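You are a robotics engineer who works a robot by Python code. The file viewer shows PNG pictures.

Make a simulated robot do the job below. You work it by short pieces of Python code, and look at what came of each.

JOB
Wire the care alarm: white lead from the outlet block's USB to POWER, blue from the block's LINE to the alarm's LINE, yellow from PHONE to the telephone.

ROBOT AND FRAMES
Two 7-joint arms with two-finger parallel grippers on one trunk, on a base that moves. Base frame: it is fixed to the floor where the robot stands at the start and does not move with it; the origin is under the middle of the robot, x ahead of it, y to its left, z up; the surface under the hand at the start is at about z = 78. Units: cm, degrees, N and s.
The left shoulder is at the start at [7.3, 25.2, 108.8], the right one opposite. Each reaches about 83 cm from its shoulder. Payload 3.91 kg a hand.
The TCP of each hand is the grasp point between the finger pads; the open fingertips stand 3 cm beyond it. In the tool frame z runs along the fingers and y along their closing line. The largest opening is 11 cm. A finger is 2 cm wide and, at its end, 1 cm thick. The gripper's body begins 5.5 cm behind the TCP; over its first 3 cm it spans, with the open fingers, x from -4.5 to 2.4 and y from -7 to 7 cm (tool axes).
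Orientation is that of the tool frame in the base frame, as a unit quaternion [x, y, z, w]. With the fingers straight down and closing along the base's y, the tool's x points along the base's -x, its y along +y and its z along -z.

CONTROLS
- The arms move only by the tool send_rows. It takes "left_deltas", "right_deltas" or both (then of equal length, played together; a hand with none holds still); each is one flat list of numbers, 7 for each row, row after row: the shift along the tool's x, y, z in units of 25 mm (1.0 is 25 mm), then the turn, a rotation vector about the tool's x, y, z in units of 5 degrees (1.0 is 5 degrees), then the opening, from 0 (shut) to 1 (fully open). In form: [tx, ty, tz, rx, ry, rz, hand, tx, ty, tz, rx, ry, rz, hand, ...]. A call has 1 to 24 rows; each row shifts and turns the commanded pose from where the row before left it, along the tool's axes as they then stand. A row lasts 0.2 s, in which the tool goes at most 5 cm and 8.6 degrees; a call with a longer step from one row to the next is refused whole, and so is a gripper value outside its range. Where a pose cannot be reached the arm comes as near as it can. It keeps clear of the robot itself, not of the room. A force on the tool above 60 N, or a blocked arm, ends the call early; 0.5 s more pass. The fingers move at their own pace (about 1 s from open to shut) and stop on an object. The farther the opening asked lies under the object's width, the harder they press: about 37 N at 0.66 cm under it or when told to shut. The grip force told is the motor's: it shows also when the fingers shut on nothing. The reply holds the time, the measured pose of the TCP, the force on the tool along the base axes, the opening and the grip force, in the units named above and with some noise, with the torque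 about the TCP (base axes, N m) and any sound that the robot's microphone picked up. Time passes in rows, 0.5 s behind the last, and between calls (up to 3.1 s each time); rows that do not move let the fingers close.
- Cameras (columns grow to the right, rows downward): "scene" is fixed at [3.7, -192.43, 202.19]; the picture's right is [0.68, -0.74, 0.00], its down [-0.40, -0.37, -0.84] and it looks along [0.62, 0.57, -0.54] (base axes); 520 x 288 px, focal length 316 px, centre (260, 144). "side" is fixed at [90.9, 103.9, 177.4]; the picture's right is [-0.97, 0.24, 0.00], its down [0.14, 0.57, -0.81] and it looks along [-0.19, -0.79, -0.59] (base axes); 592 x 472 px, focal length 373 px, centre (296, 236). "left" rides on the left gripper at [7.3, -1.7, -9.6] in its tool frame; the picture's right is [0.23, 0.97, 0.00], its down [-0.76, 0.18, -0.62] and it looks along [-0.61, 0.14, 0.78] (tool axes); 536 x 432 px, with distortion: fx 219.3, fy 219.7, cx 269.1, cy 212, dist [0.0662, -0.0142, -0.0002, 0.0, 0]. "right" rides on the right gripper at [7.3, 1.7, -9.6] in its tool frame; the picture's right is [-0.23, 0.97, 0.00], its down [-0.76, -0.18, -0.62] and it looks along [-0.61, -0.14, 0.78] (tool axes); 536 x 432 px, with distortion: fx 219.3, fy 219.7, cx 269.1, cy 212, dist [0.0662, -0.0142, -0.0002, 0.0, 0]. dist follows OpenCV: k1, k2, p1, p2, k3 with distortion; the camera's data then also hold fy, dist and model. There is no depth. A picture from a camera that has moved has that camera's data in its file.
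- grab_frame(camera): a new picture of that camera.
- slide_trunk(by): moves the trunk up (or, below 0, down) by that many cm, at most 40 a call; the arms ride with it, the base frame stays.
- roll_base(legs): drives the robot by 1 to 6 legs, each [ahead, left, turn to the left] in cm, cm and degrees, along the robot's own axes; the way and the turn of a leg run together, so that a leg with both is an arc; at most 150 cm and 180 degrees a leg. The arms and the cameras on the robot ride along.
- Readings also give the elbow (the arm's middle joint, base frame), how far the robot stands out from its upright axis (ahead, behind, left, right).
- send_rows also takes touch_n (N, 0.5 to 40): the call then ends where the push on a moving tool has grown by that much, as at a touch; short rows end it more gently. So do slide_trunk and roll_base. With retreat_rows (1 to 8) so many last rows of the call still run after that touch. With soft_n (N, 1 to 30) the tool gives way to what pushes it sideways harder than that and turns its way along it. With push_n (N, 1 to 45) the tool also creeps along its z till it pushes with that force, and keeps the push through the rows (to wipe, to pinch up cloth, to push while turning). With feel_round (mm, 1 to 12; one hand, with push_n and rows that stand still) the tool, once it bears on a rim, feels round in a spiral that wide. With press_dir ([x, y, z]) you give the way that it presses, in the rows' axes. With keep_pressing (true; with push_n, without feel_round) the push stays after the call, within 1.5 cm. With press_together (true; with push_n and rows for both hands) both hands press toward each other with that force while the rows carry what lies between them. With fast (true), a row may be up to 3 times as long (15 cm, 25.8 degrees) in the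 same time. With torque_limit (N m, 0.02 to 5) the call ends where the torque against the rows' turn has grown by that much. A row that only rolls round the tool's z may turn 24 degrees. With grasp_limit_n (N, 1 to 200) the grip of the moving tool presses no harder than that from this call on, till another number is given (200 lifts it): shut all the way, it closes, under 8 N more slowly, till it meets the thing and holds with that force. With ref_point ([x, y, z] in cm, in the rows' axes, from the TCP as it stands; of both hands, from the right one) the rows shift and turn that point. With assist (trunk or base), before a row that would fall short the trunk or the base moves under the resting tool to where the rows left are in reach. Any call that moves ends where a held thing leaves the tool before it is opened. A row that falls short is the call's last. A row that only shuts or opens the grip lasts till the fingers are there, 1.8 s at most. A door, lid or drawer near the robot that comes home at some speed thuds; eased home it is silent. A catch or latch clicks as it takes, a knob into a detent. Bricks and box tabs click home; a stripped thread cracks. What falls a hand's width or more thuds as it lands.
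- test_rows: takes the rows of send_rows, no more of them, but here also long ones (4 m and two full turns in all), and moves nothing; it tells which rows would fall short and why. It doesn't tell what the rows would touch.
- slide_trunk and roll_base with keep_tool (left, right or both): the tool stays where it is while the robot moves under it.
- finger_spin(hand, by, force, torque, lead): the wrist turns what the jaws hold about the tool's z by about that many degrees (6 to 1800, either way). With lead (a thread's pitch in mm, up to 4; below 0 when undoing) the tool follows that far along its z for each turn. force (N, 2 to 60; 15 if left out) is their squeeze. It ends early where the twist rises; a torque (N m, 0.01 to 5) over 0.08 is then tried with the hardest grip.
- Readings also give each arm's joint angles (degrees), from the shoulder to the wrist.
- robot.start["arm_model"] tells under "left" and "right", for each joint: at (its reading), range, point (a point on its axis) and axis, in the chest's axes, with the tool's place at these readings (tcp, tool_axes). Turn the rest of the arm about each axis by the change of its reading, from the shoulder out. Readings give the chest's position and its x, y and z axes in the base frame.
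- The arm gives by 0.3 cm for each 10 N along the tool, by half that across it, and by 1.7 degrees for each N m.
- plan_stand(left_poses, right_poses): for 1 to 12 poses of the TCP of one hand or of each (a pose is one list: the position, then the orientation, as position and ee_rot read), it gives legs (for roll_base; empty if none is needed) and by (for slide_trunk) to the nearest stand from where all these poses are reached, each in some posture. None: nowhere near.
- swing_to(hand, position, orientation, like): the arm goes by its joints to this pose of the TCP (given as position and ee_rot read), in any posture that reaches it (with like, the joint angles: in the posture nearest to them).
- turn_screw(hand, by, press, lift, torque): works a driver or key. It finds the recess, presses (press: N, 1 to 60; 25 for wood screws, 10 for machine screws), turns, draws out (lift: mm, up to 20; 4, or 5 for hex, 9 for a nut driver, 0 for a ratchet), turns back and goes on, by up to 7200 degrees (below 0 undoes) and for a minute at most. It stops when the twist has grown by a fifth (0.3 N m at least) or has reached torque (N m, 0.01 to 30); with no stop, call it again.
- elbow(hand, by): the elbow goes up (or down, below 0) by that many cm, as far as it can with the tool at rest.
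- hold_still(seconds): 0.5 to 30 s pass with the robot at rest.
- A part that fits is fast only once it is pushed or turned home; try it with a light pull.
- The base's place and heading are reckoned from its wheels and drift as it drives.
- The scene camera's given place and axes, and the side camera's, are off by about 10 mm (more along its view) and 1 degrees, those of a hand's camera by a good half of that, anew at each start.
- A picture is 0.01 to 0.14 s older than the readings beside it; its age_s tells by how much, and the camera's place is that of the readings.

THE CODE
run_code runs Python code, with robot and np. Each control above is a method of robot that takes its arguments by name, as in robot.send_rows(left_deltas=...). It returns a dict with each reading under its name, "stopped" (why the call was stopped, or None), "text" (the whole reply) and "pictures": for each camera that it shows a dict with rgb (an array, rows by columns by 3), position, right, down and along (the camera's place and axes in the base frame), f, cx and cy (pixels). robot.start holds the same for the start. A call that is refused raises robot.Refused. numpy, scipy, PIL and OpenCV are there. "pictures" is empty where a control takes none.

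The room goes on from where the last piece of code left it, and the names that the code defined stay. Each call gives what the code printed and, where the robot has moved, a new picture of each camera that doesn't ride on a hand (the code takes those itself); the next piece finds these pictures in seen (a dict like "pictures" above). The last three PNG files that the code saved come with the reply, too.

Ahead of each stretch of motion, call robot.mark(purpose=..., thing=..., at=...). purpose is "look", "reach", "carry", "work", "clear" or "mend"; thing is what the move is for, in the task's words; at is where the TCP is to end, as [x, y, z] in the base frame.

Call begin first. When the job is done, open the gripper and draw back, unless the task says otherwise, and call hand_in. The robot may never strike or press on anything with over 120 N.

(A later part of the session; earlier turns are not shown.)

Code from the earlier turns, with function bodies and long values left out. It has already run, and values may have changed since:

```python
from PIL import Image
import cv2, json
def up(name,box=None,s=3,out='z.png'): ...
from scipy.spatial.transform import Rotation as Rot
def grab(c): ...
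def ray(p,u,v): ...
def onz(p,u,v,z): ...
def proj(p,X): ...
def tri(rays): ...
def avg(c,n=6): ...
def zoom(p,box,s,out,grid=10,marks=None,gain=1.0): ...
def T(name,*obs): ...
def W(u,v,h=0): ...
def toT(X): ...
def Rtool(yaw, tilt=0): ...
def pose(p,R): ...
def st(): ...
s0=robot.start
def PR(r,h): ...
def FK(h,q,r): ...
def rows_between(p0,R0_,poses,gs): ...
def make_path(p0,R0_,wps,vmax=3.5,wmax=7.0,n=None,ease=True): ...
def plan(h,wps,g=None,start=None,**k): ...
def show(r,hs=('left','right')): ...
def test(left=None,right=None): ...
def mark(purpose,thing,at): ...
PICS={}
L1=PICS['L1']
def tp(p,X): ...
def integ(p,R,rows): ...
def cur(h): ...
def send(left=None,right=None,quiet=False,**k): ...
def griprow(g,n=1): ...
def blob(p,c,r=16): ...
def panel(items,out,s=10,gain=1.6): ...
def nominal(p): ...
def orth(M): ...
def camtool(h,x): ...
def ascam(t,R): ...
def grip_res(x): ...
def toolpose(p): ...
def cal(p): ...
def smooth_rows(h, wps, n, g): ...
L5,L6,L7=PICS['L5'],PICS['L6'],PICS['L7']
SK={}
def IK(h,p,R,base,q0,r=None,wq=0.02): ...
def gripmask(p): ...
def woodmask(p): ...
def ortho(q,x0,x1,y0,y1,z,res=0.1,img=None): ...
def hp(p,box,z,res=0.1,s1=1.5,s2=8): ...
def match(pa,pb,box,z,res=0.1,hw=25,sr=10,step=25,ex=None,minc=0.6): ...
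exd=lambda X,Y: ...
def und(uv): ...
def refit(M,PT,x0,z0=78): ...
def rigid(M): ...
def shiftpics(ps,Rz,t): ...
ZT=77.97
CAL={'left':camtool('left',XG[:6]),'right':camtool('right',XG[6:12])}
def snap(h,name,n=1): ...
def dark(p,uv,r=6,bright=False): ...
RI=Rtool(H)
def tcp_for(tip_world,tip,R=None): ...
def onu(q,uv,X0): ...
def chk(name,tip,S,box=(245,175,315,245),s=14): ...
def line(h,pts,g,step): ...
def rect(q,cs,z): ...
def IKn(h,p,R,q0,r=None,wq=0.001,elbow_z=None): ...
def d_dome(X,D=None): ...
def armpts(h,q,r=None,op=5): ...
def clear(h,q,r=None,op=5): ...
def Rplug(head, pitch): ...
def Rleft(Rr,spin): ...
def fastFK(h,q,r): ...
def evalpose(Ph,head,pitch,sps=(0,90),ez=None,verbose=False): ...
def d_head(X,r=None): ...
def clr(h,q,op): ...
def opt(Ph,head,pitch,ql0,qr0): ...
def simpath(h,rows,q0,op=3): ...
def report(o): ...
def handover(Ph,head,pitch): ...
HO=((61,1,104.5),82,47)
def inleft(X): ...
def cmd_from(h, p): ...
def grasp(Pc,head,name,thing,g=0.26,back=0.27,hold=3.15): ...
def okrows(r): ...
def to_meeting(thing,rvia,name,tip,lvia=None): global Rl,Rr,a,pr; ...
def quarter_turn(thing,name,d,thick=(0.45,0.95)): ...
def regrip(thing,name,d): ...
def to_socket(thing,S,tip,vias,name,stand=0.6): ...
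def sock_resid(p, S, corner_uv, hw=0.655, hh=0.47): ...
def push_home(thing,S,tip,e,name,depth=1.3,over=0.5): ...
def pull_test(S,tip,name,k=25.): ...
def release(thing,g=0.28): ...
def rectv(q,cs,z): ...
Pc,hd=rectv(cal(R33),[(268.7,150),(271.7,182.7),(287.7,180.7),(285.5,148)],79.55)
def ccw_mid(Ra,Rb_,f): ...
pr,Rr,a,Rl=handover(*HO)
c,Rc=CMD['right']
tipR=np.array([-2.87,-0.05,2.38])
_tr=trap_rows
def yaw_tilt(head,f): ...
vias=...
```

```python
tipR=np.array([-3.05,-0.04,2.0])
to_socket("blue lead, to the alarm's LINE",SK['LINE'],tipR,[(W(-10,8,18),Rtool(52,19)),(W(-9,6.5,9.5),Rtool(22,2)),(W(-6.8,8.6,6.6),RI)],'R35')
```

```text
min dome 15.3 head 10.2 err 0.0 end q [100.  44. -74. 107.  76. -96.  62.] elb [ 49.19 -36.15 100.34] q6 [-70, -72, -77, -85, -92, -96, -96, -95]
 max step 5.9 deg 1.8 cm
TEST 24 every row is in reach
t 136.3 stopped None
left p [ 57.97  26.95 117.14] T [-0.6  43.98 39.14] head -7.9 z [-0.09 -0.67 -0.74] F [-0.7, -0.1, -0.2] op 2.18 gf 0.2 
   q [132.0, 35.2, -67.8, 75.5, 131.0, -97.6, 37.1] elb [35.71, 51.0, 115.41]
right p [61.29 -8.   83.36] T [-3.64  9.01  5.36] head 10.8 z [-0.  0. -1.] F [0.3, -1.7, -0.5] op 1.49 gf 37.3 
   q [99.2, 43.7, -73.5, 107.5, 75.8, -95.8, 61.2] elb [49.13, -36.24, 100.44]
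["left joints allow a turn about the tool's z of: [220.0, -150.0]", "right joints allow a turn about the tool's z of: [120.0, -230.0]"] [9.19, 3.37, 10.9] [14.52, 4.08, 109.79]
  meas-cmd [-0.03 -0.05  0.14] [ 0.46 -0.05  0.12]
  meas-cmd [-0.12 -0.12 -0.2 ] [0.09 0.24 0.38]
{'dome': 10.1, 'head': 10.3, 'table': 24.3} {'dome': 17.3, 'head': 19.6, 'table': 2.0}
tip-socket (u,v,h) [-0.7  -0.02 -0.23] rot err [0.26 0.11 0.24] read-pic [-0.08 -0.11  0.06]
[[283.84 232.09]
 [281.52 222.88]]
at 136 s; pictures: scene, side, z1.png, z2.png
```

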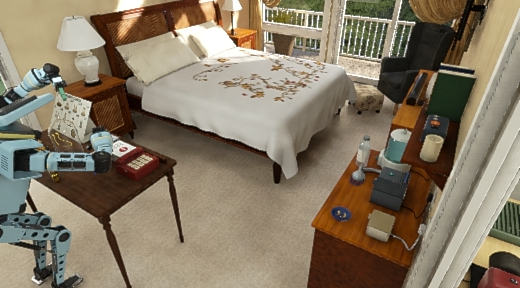

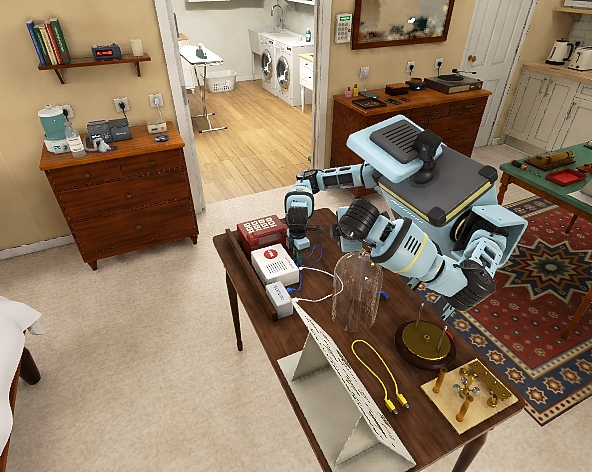

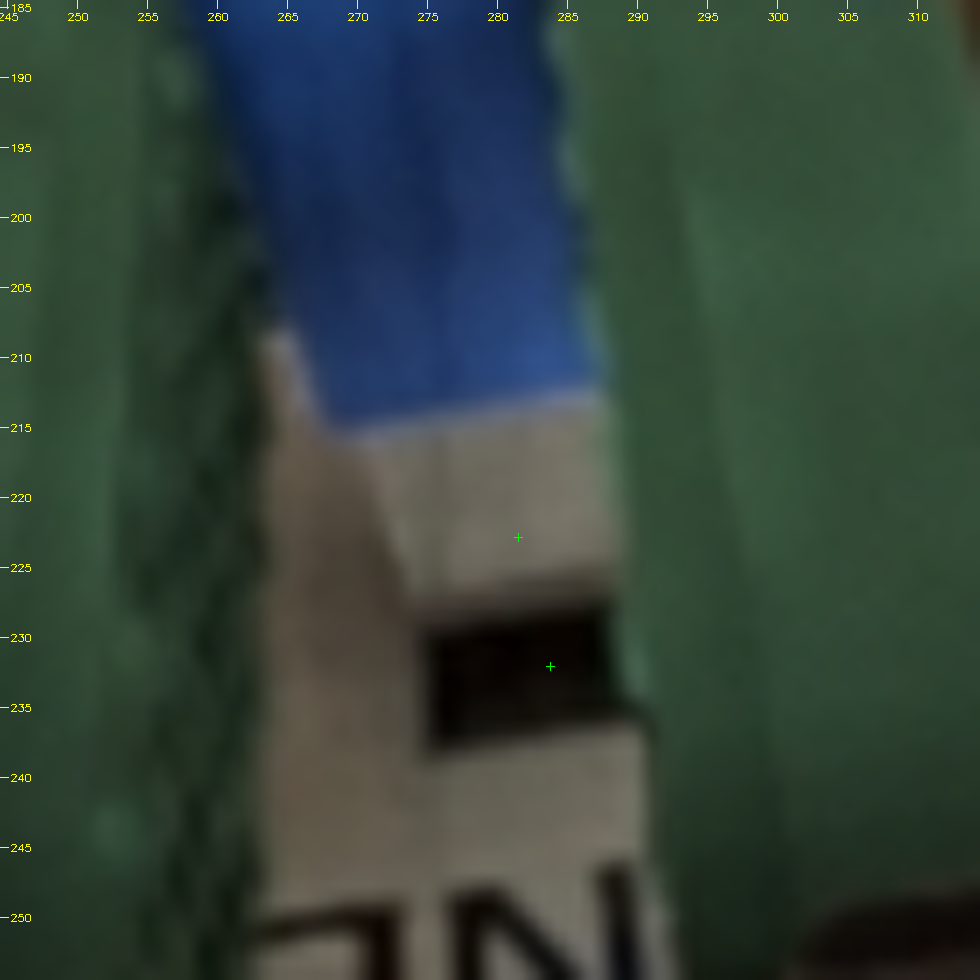

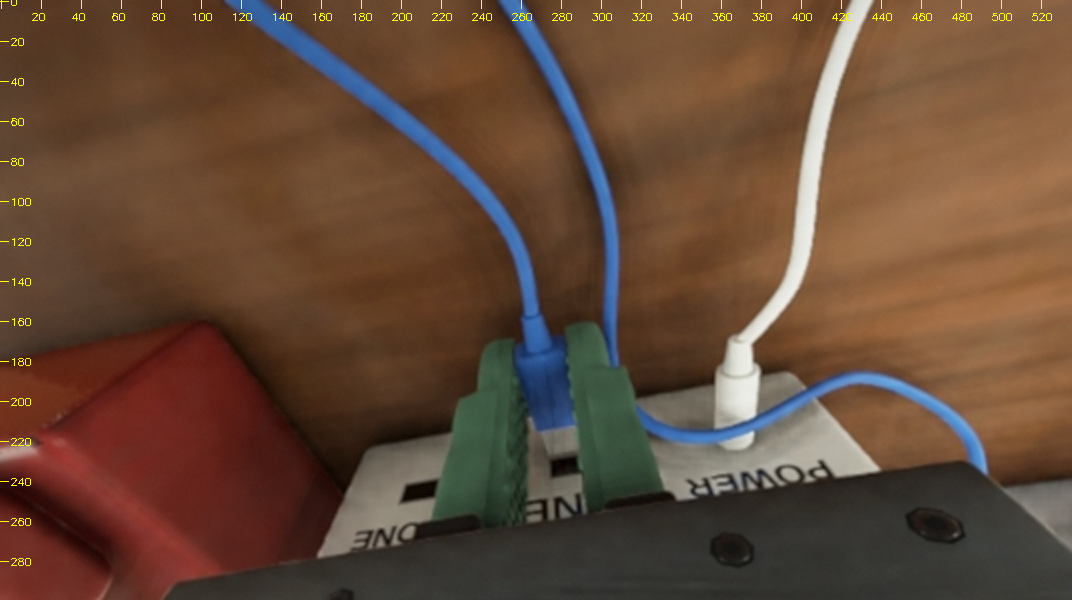

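```python
R35=PICS['R35']; res=sock_resid(R35,SK['LINE'],(275.3,238.5)); e=toT(tp(R35,tipR)[0])-toT(SK['LINE'])-res; print('resid',res,'tip error',e)
e[2]=e[2]+res[2]*0.5
r=push_home("blue lead, into the alarm's LINE",SK['LINE'],tipR,e,'R36',depth=1.25,over=0.45)
```

```text
resid [0.   0.01 0.03] tip error [-0.7  -0.04 -0.26]
t 138.9 stopped None
right p [63.14 -7.5  83.66] T [-1.73  9.16  5.66] head 10.4 z [-0.01 -0.   -1.  ] F [-12.2, -5.9, 1.7] op 1.49 gf 37.0 
   q [100.1, 41.3, -73.2, 102.0, 76.3, -96.5, 58.2] elb [49.57, -35.07, 100.08]
["right joints allow a turn about the tool's z of: [120.0, -230.0]", 'heard: snap'] [9.18, 3.36, 10.9] [14.29, 4.01, 109.69]
  meas-cmd [-0.63 -0.09 -0.14] [-0.18  0.67  0.04]
F uvh -13.064634900901611 -3.600738105742146 1.7
tip-socket (u,v,h) [ 1.19 -0.04 -0.01] rot err [-0.17  0.7   0.11] read-pic [-0.14  0.19  0.15]
at 139 s; pictures: scene, side, z1.png
```

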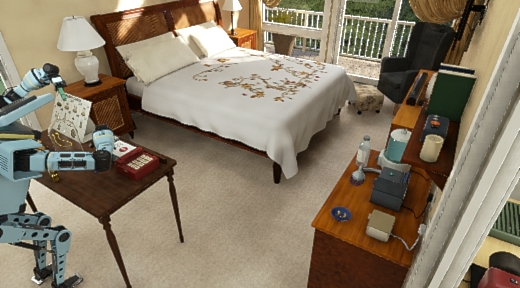

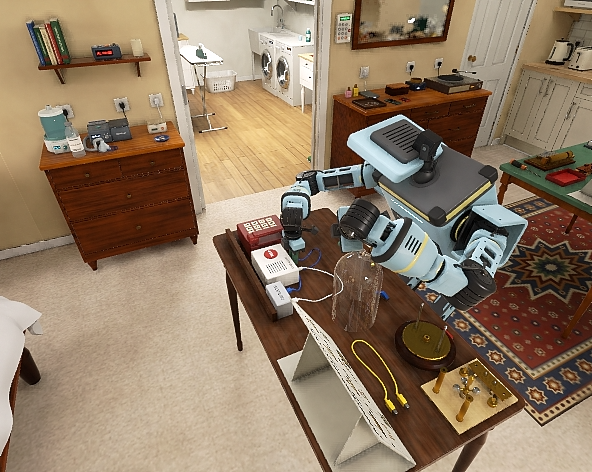

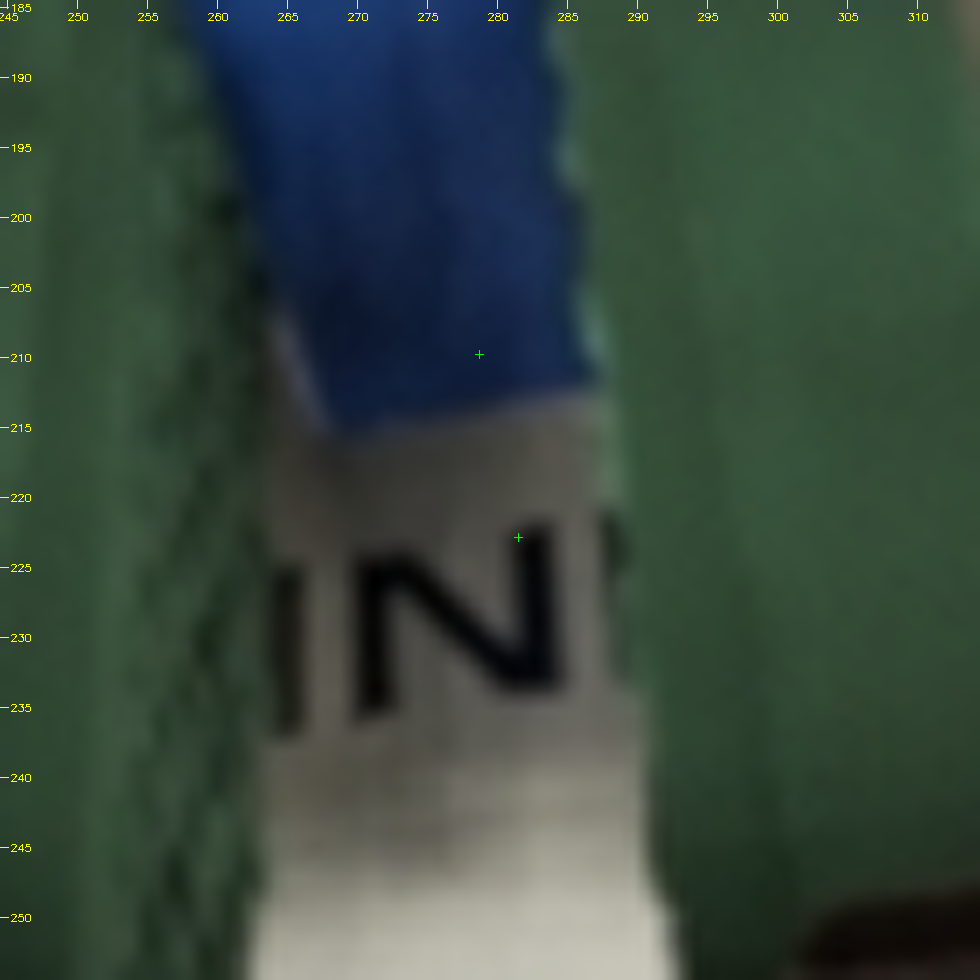

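```python
pull_test(SK['LINE'],tipR,'R37')
L9=PICS['L9']; c9=cal(L9); c7=cal(L7); c8=cal(PICS['L8']); c1=cal(L1)
zoom(L9,(325,0,536,135),6,'z2.png'); zoom(PICS['L8'],(380,0,536,145),8,'z3.png')
```

```text
t 140.2 stopped None
right p [63.11 -7.5  83.63] T [-1.76  9.17  5.63] head 10.6 z [ 0.  0. -1.] F [3.7, -1.3, -0.1] op 1.49 gf 37.1 
   q [100.6, 42.0, -74.3, 103.1, 76.1, -95.2, 58.9] elb [49.53, -35.31, 100.44]
["right joints allow a turn about the tool's z of: [120.0, -230.0]"] [9.2, 3.37, 11.0] [14.47, 4.12, 109.84]
  meas-cmd [-0.05  0.05 -0.19] [ 0.   -0.    0.15]
pull 3.4045395531838 moved -0.029507144124402807
tip-socket (u,v,h) [ 1.18 -0.01  0.01] rot err [0.19 0.08 0.  ] read-pic [-0.11  0.15  0.11]
at 140 s; pictures: scene, side, z1.png, z2.png, z3.png
```

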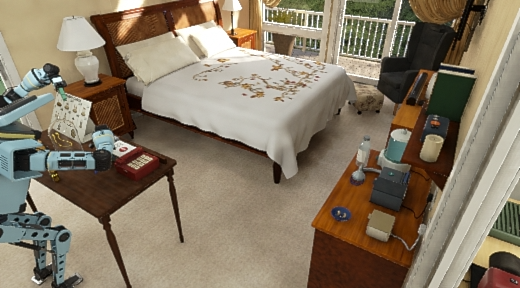

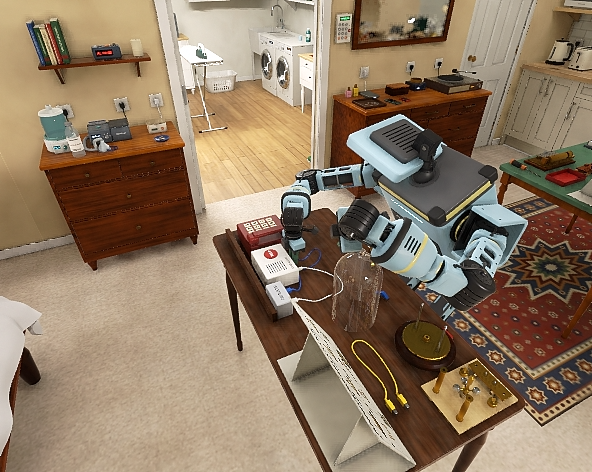

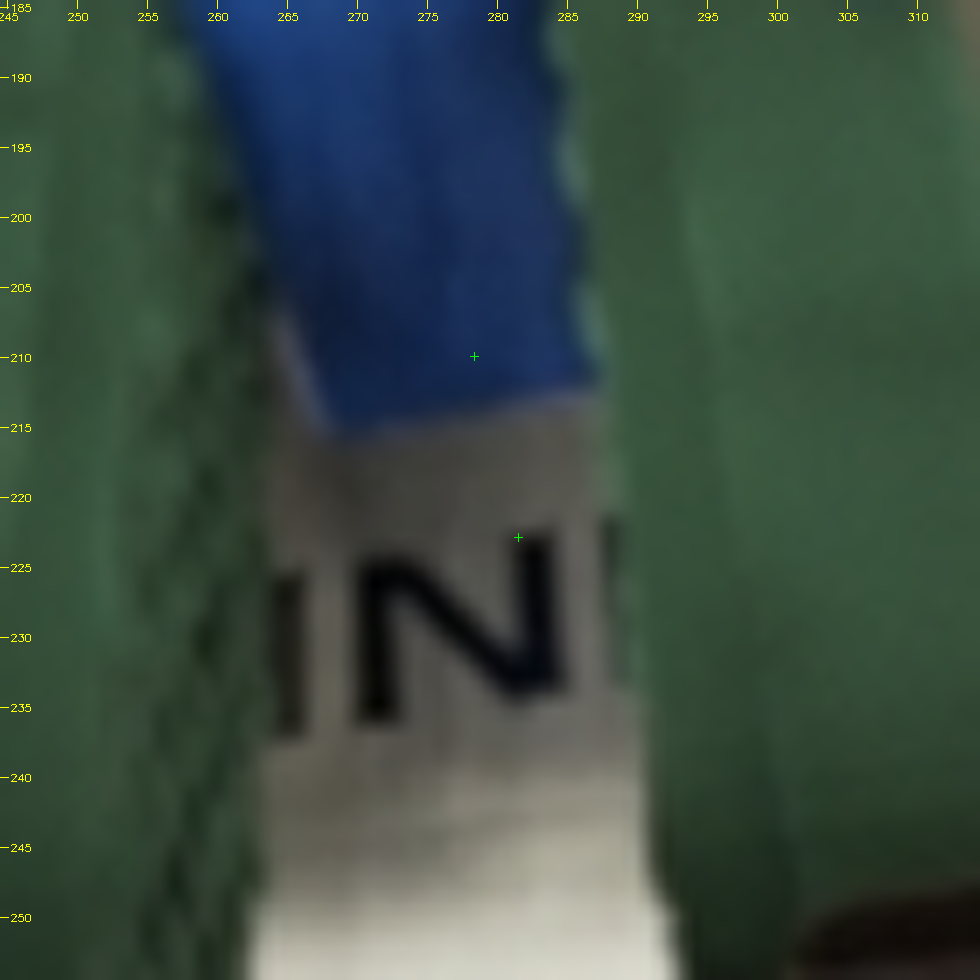

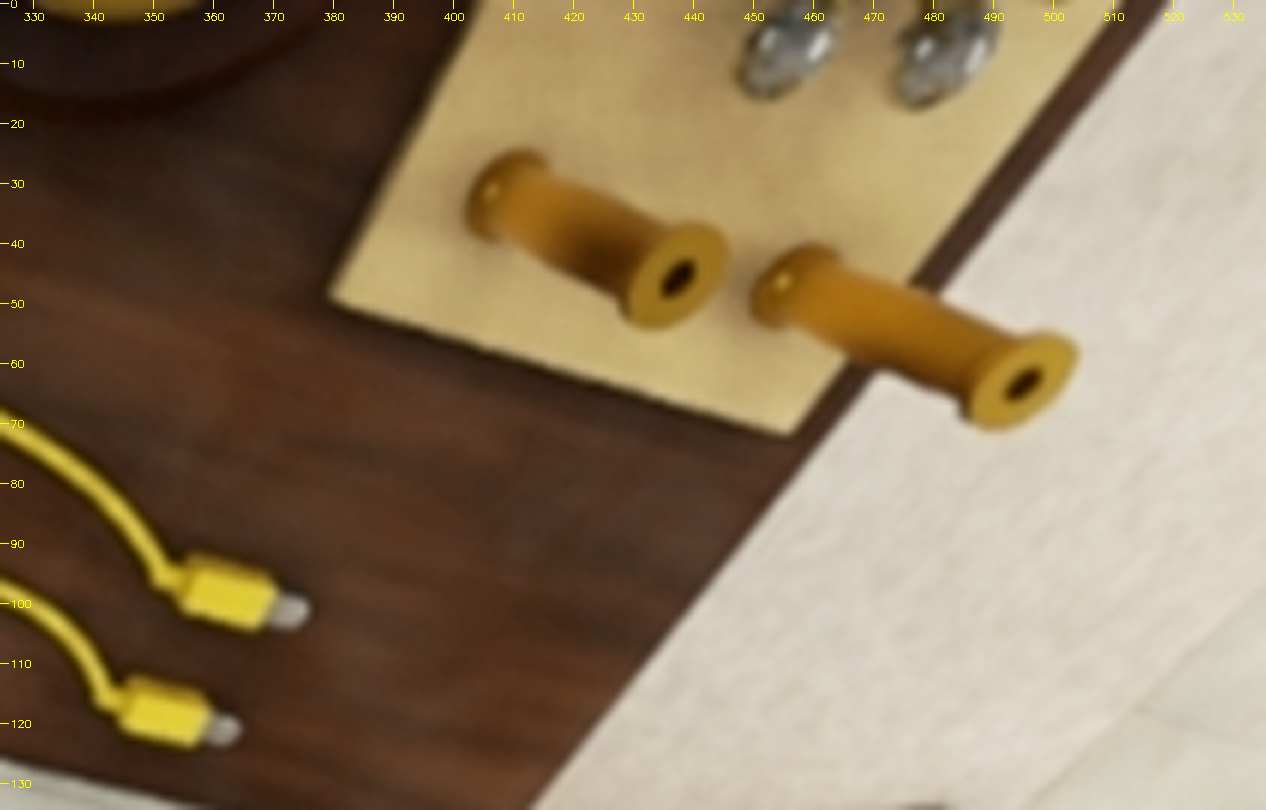

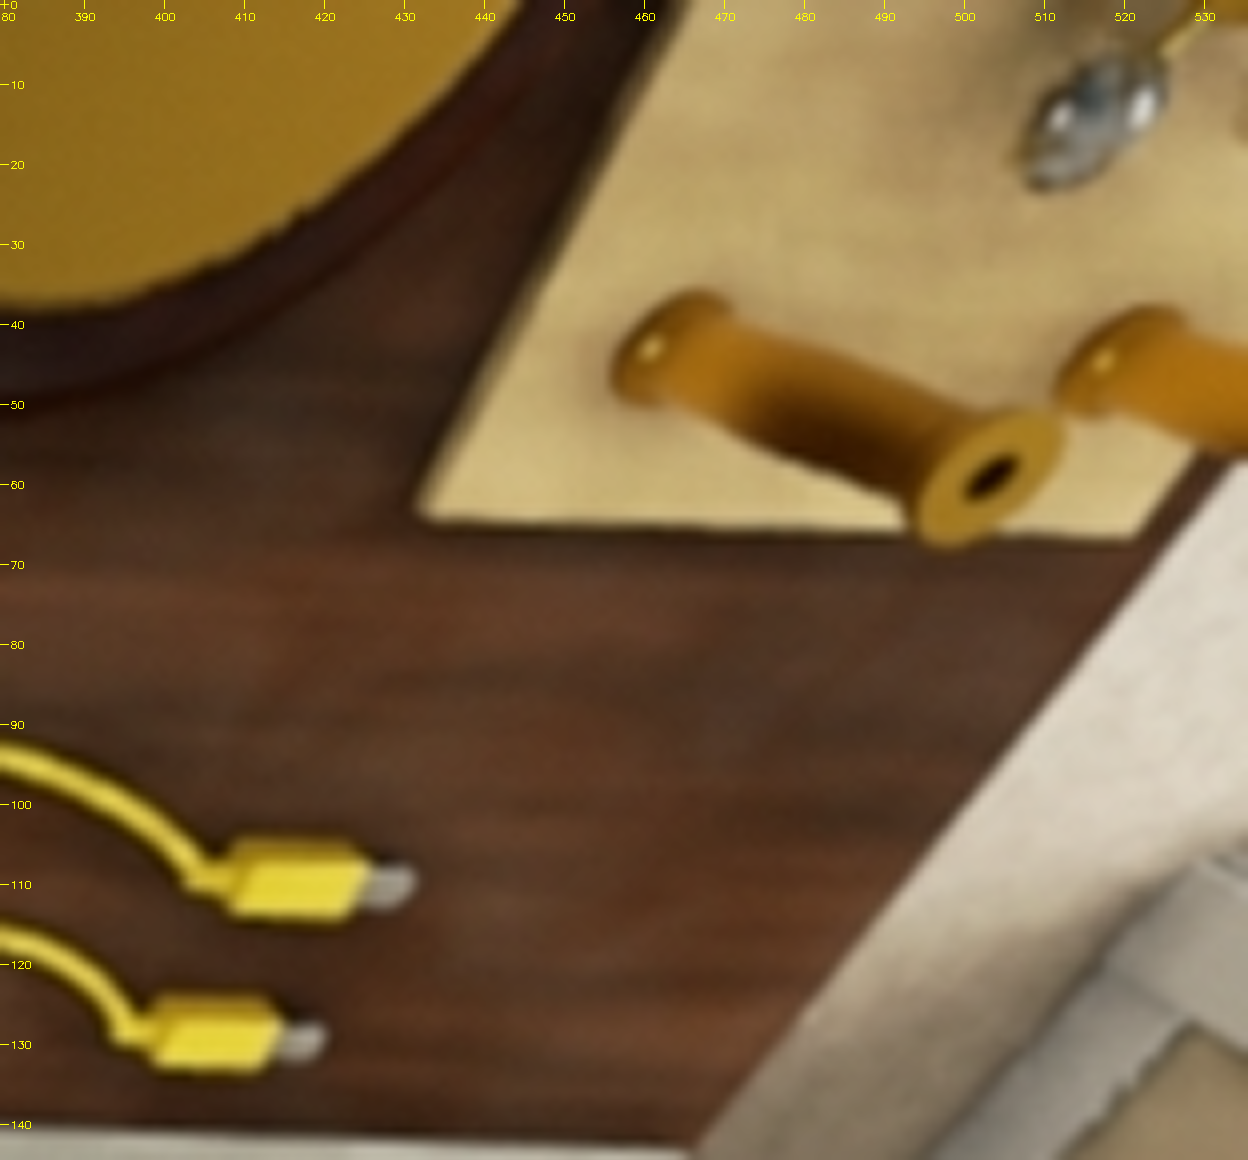

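```python
sc=grab('scene'); sd=grab('side'); pL=snap('left','L40'); pR=snap('right','R40')
Image.fromarray(cv2.resize(sd['rgb'],None,fx=2,fy=2,interpolation=cv2.INTER_CUBIC)).save('z1.png')
zoom(pL,(0,0,536,432),2,'z2.png',grid=40); zoom(pR,(0,0,536,432),2,'z3.png',grid=40)
print(s0['arm_model']['left']['range'], s0['arm_model']['right']['range'])
```

```text
[[-66.0, 170.0], [-23.0, 147.0], [-147.0, 147.0], [2.0, 144.0], [-164.0, 164.0], [-115.0, 115.0], [-172.0, 172.0]] [[-66.0, 170.0], [-23.0, 147.0], [-147.0, 147.0], [2.0, 144.0], [-164.0, 164.0], [-115.0, 115.0], [-172.0, 172.0]]
at 140 s; pictures: z1.png, z2.png, z3.png
```

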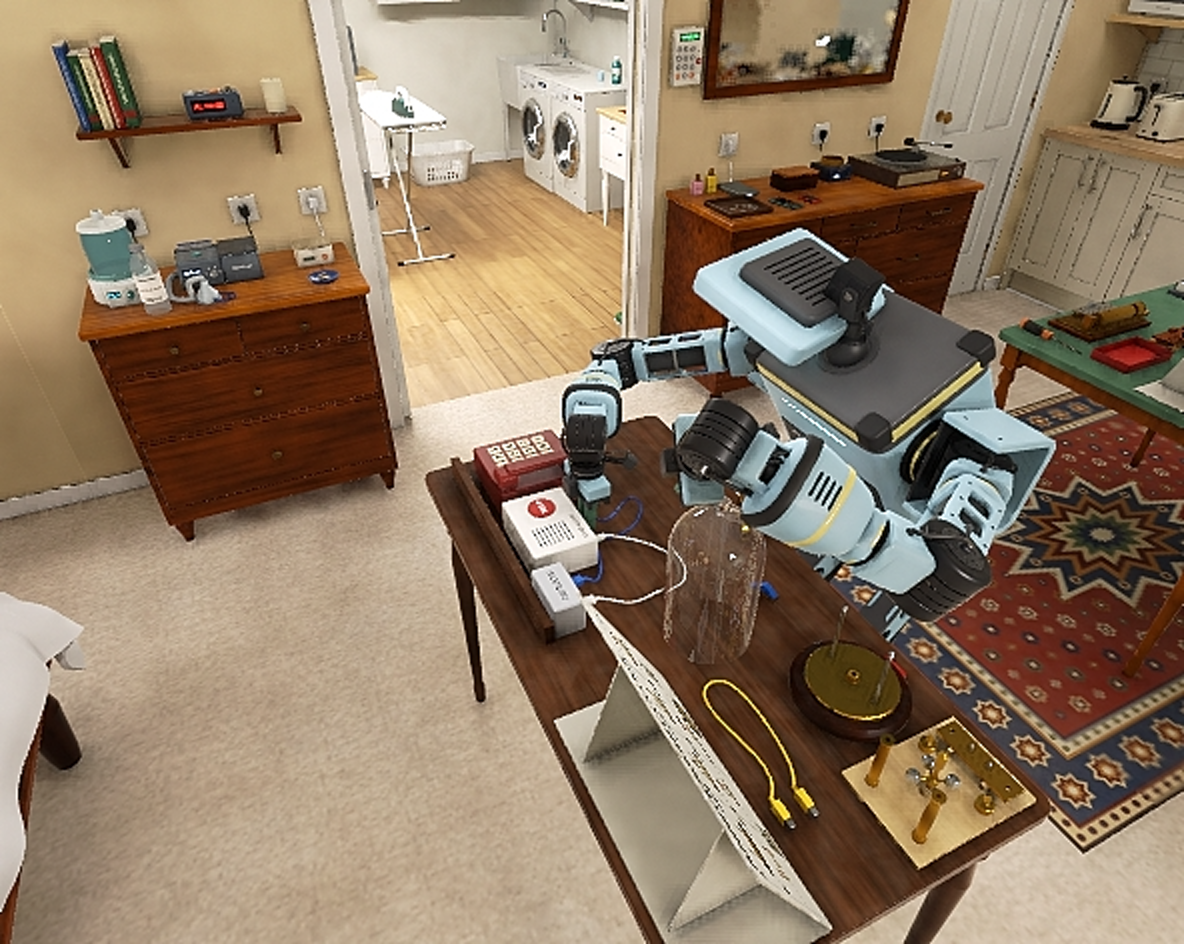

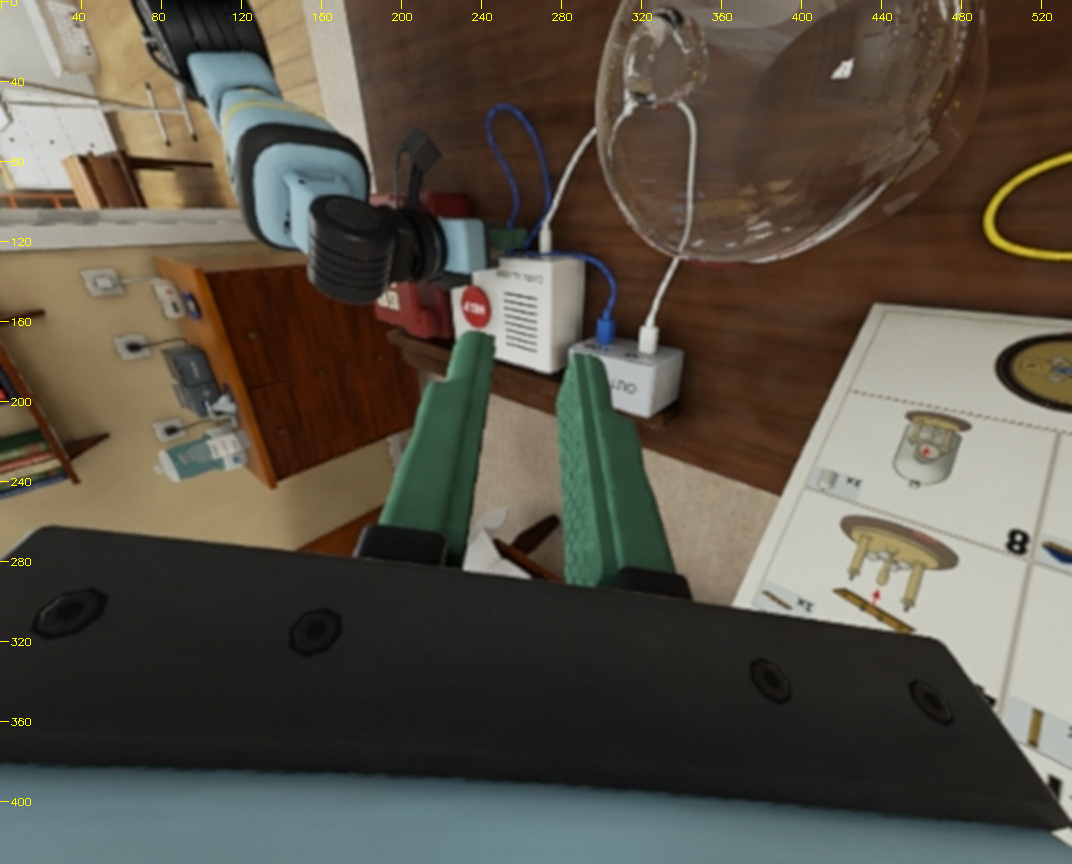

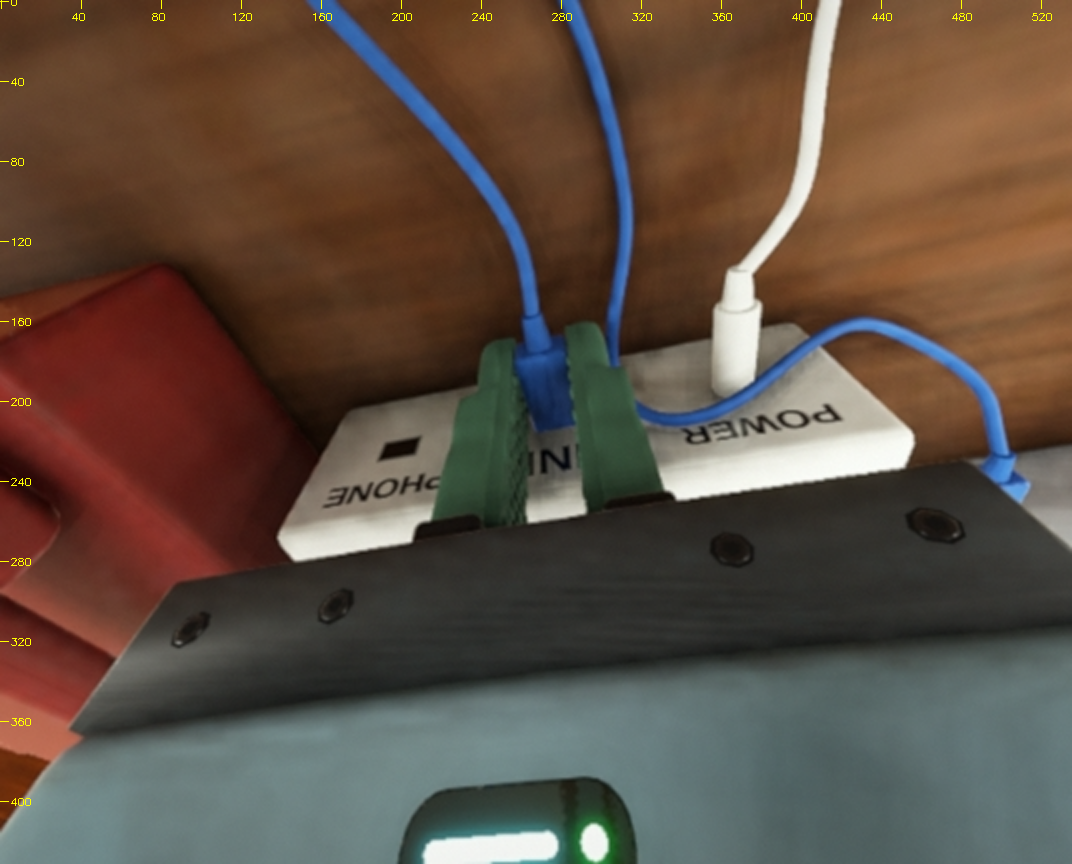

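```python
zoom(PICS['Lq2'],(0,0,536,432),2,'z1.png',grid=40,gain=1.3); zoom(PICS['Rq2'],(0,0,536,432),2,'z2.png',grid=40,gain=1.3)
def intool(p,uv,axis,val):
    t,R=CAL[p['hand']]; q=ascam(t,R); o,d=ray(q,*uv); return o+d*(val-o[axis])/d[axis]
for uv in [(20,263),(470,320)]:
    print(intool(pL,uv,2,-5.5),intool(pL,uv,0,2.4))
for uv in [(89,291),(486,230)]:
    print(intool(pR,uv,2,-5.5),intool(pR,uv,0,2.4))
zoom(PICS['L9'],(300,0,536,220),5,'z3.png',grid=20,gain=1.3)
```

```text
[ 2.09 -5.68 -5.5 ] [ 2.4  -5.42 -5.7 ]
[ 2.08  5.85 -5.5 ] [ 2.4   5.41 -5.7 ]
[ 2.11 -5.7  -5.5 ] [ 2.4  -5.3  -5.74]
[ 2.11  5.73 -5.5 ] [ 2.4   5.48 -5.74]
at 140 s; pictures: z1.png, z2.png, z3.png
```

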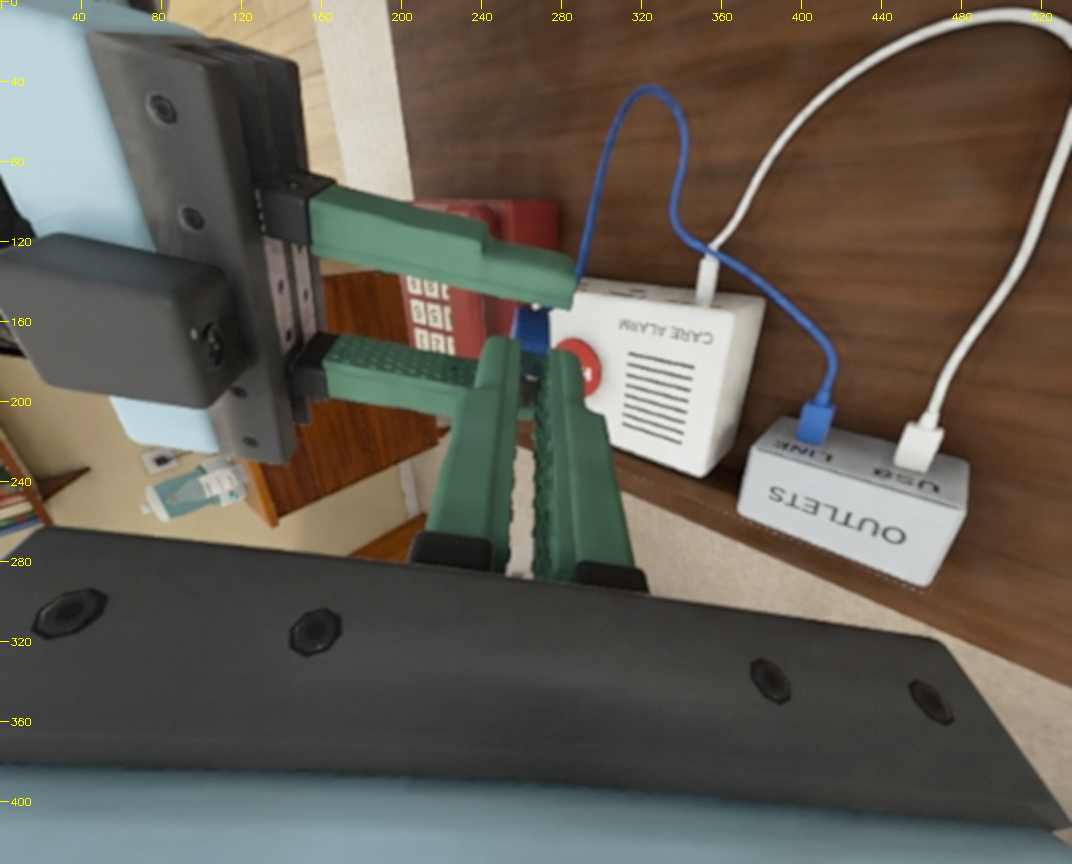

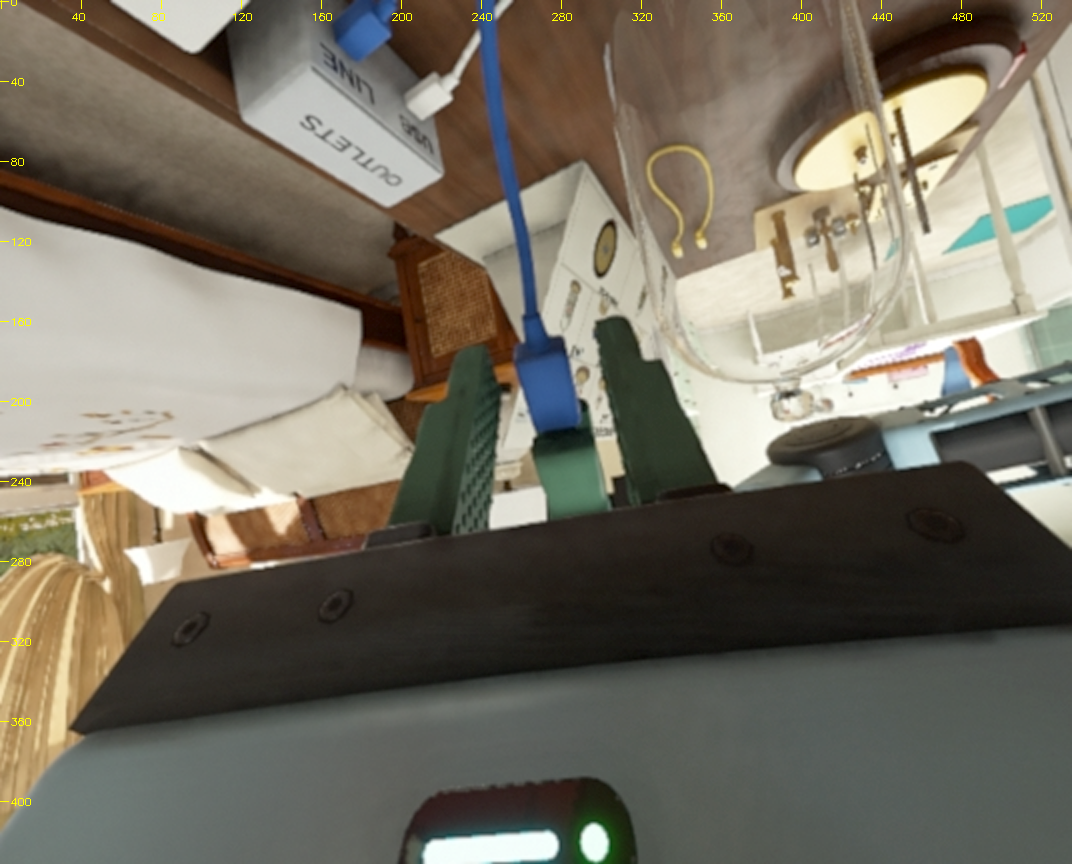

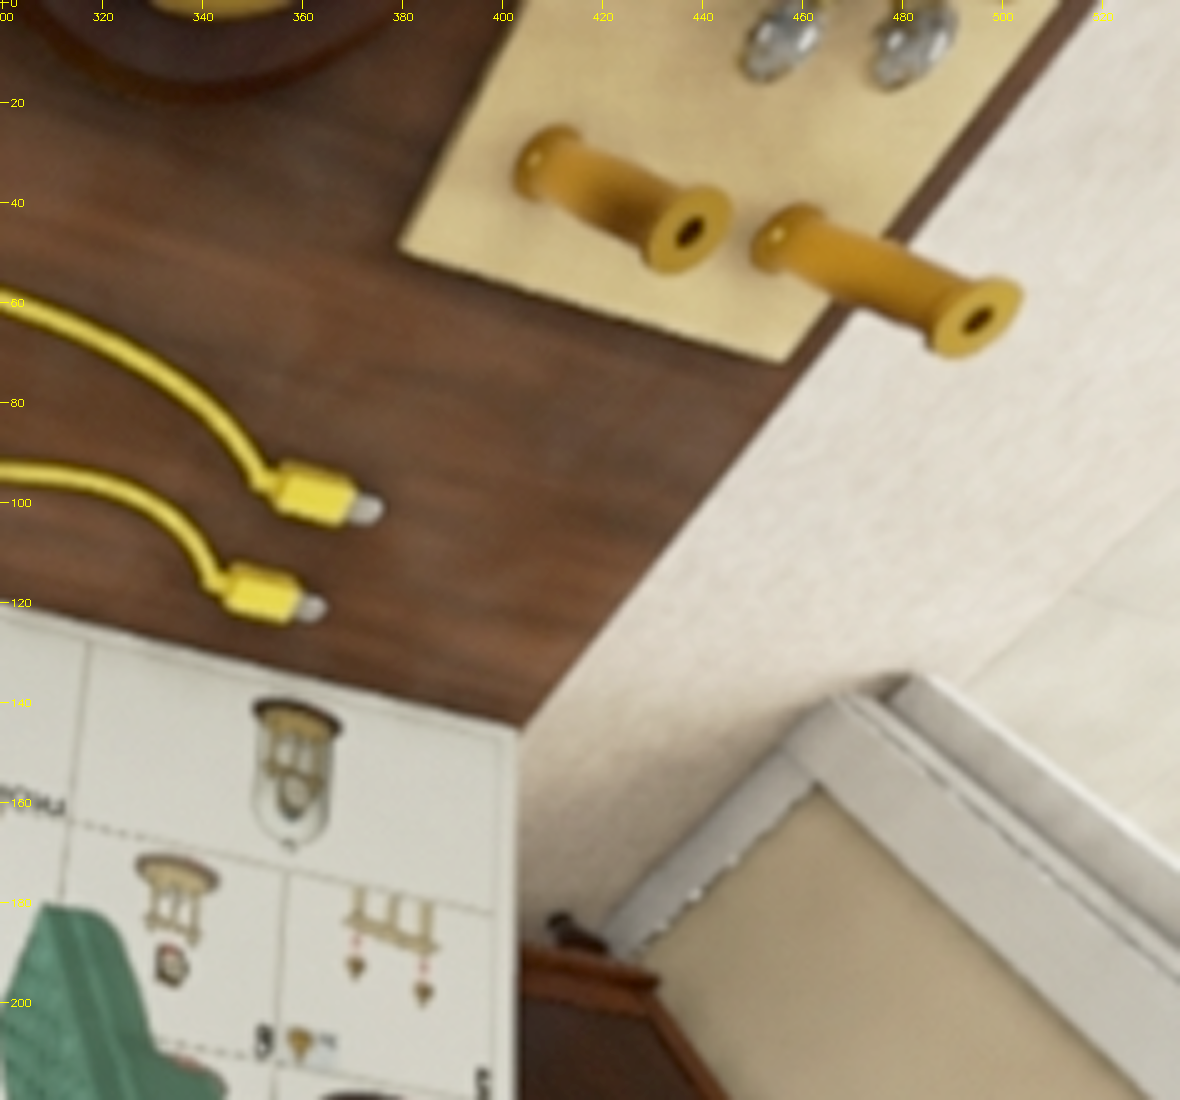

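```python
for n in ['L7','L8','L9','L40']:
    print(n,PICS[n]['tool'][0],PICS[n]['base'])
q9,q8,q7,q40=[cal(PICS[n]) for n in ['L9','L8','L7','L40']]
print('foot',[onz(q9,*c,ZT) for c in [(300,120),(350,132.3),(404,145.3)]], onz(q40,437,152,ZT), onz(q40,535,159,ZT))
print('tips',onz(q9,376,101,ZT+.8),onz(q9,364.5,121,ZT+.8),onz(q8,431.5,109.7,ZT+.8),onz(q8,420,129.3,ZT+.8))
rectv(q7,[(462.5,128.3),(481.3,128),(476.5,136.7),(458,137)],ZT+1.6); rectv(q7,[(448,152.3),(465.7,152.2),(461.3,159.8),(444.5,160)],ZT+1.6)
T('col1',(q9,437.5,45.5),(q8,503.5,59))
print([onz(q9,*c,ZT+9.5) for c in [(437.5,45.5),(495,63.3)]],[onz(q9,*c,ZT+1.5) for c in [(409,33),(457,48)]])
PF0,PF1,PT0,PT1=np.array([60,30.4,78.]),np.array([52.6,70,78.]),np.array([74.8,34.3,105.]),np.array([66.5,74.8,105.])
for n,q,o in (('L9',q9,'z1.png'),('L8',q8,'z2.png')):
    pts=np.vstack([np.linspace(a_,b_,8) for a_,b_ in ((PF0,PF1),(PF0,PT0),(PT0,PT1),(PF1,PT1))])
    zoom(q,(0,0,536,432),2,o,grid=40,marks=proj(q,pts))
zoom(sd,(240,260,460,472),5,'z3.png',grid=20,marks=proj(sd,pts))
```

```text
L7 [ 49.36  22.26 107.67] [0.21, -0.02, 0.0]
L8 [ 44.04  25.06 118.99] [0.21, -0.02, 0.0]
L9 [ 47.43  35.93 119.09] [9.19, 3.36, 11.0]
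L40 [ 58.05  27.03 116.97] [9.2, 3.37, 11.0]
foot [array([57.35, 46.97, 77.97]), array([55.03, 58.75, 77.97]), array([52.45, 72.21, 77.97])] [60.45 30.35 77.97] [58.29 40.48 77.97]
tips [47.47 58.62 78.77] [51.5  59.42 78.77] [47.71 58.82 78.77] [51.72 59.6  78.77]
len 2.8531828014315717 wid -1.383996861484809 head 102.55192986742576 c [48.18 55.55 79.57]
len 2.8463411406616554 wid -1.4101515035990726 head 102.42759270075138 c [52.12 56.36 79.57]
col1 [37.45 54.93 89.53] [0.03 0.03]
[array([37.3 , 56.17, 87.47]), array([35.57, 65.32, 87.47])] [array([37.52, 55.32, 79.47]), array([35.84, 64.08, 79.47])]
at 140 s; pictures: z1.png, z2.png, z3.png
```

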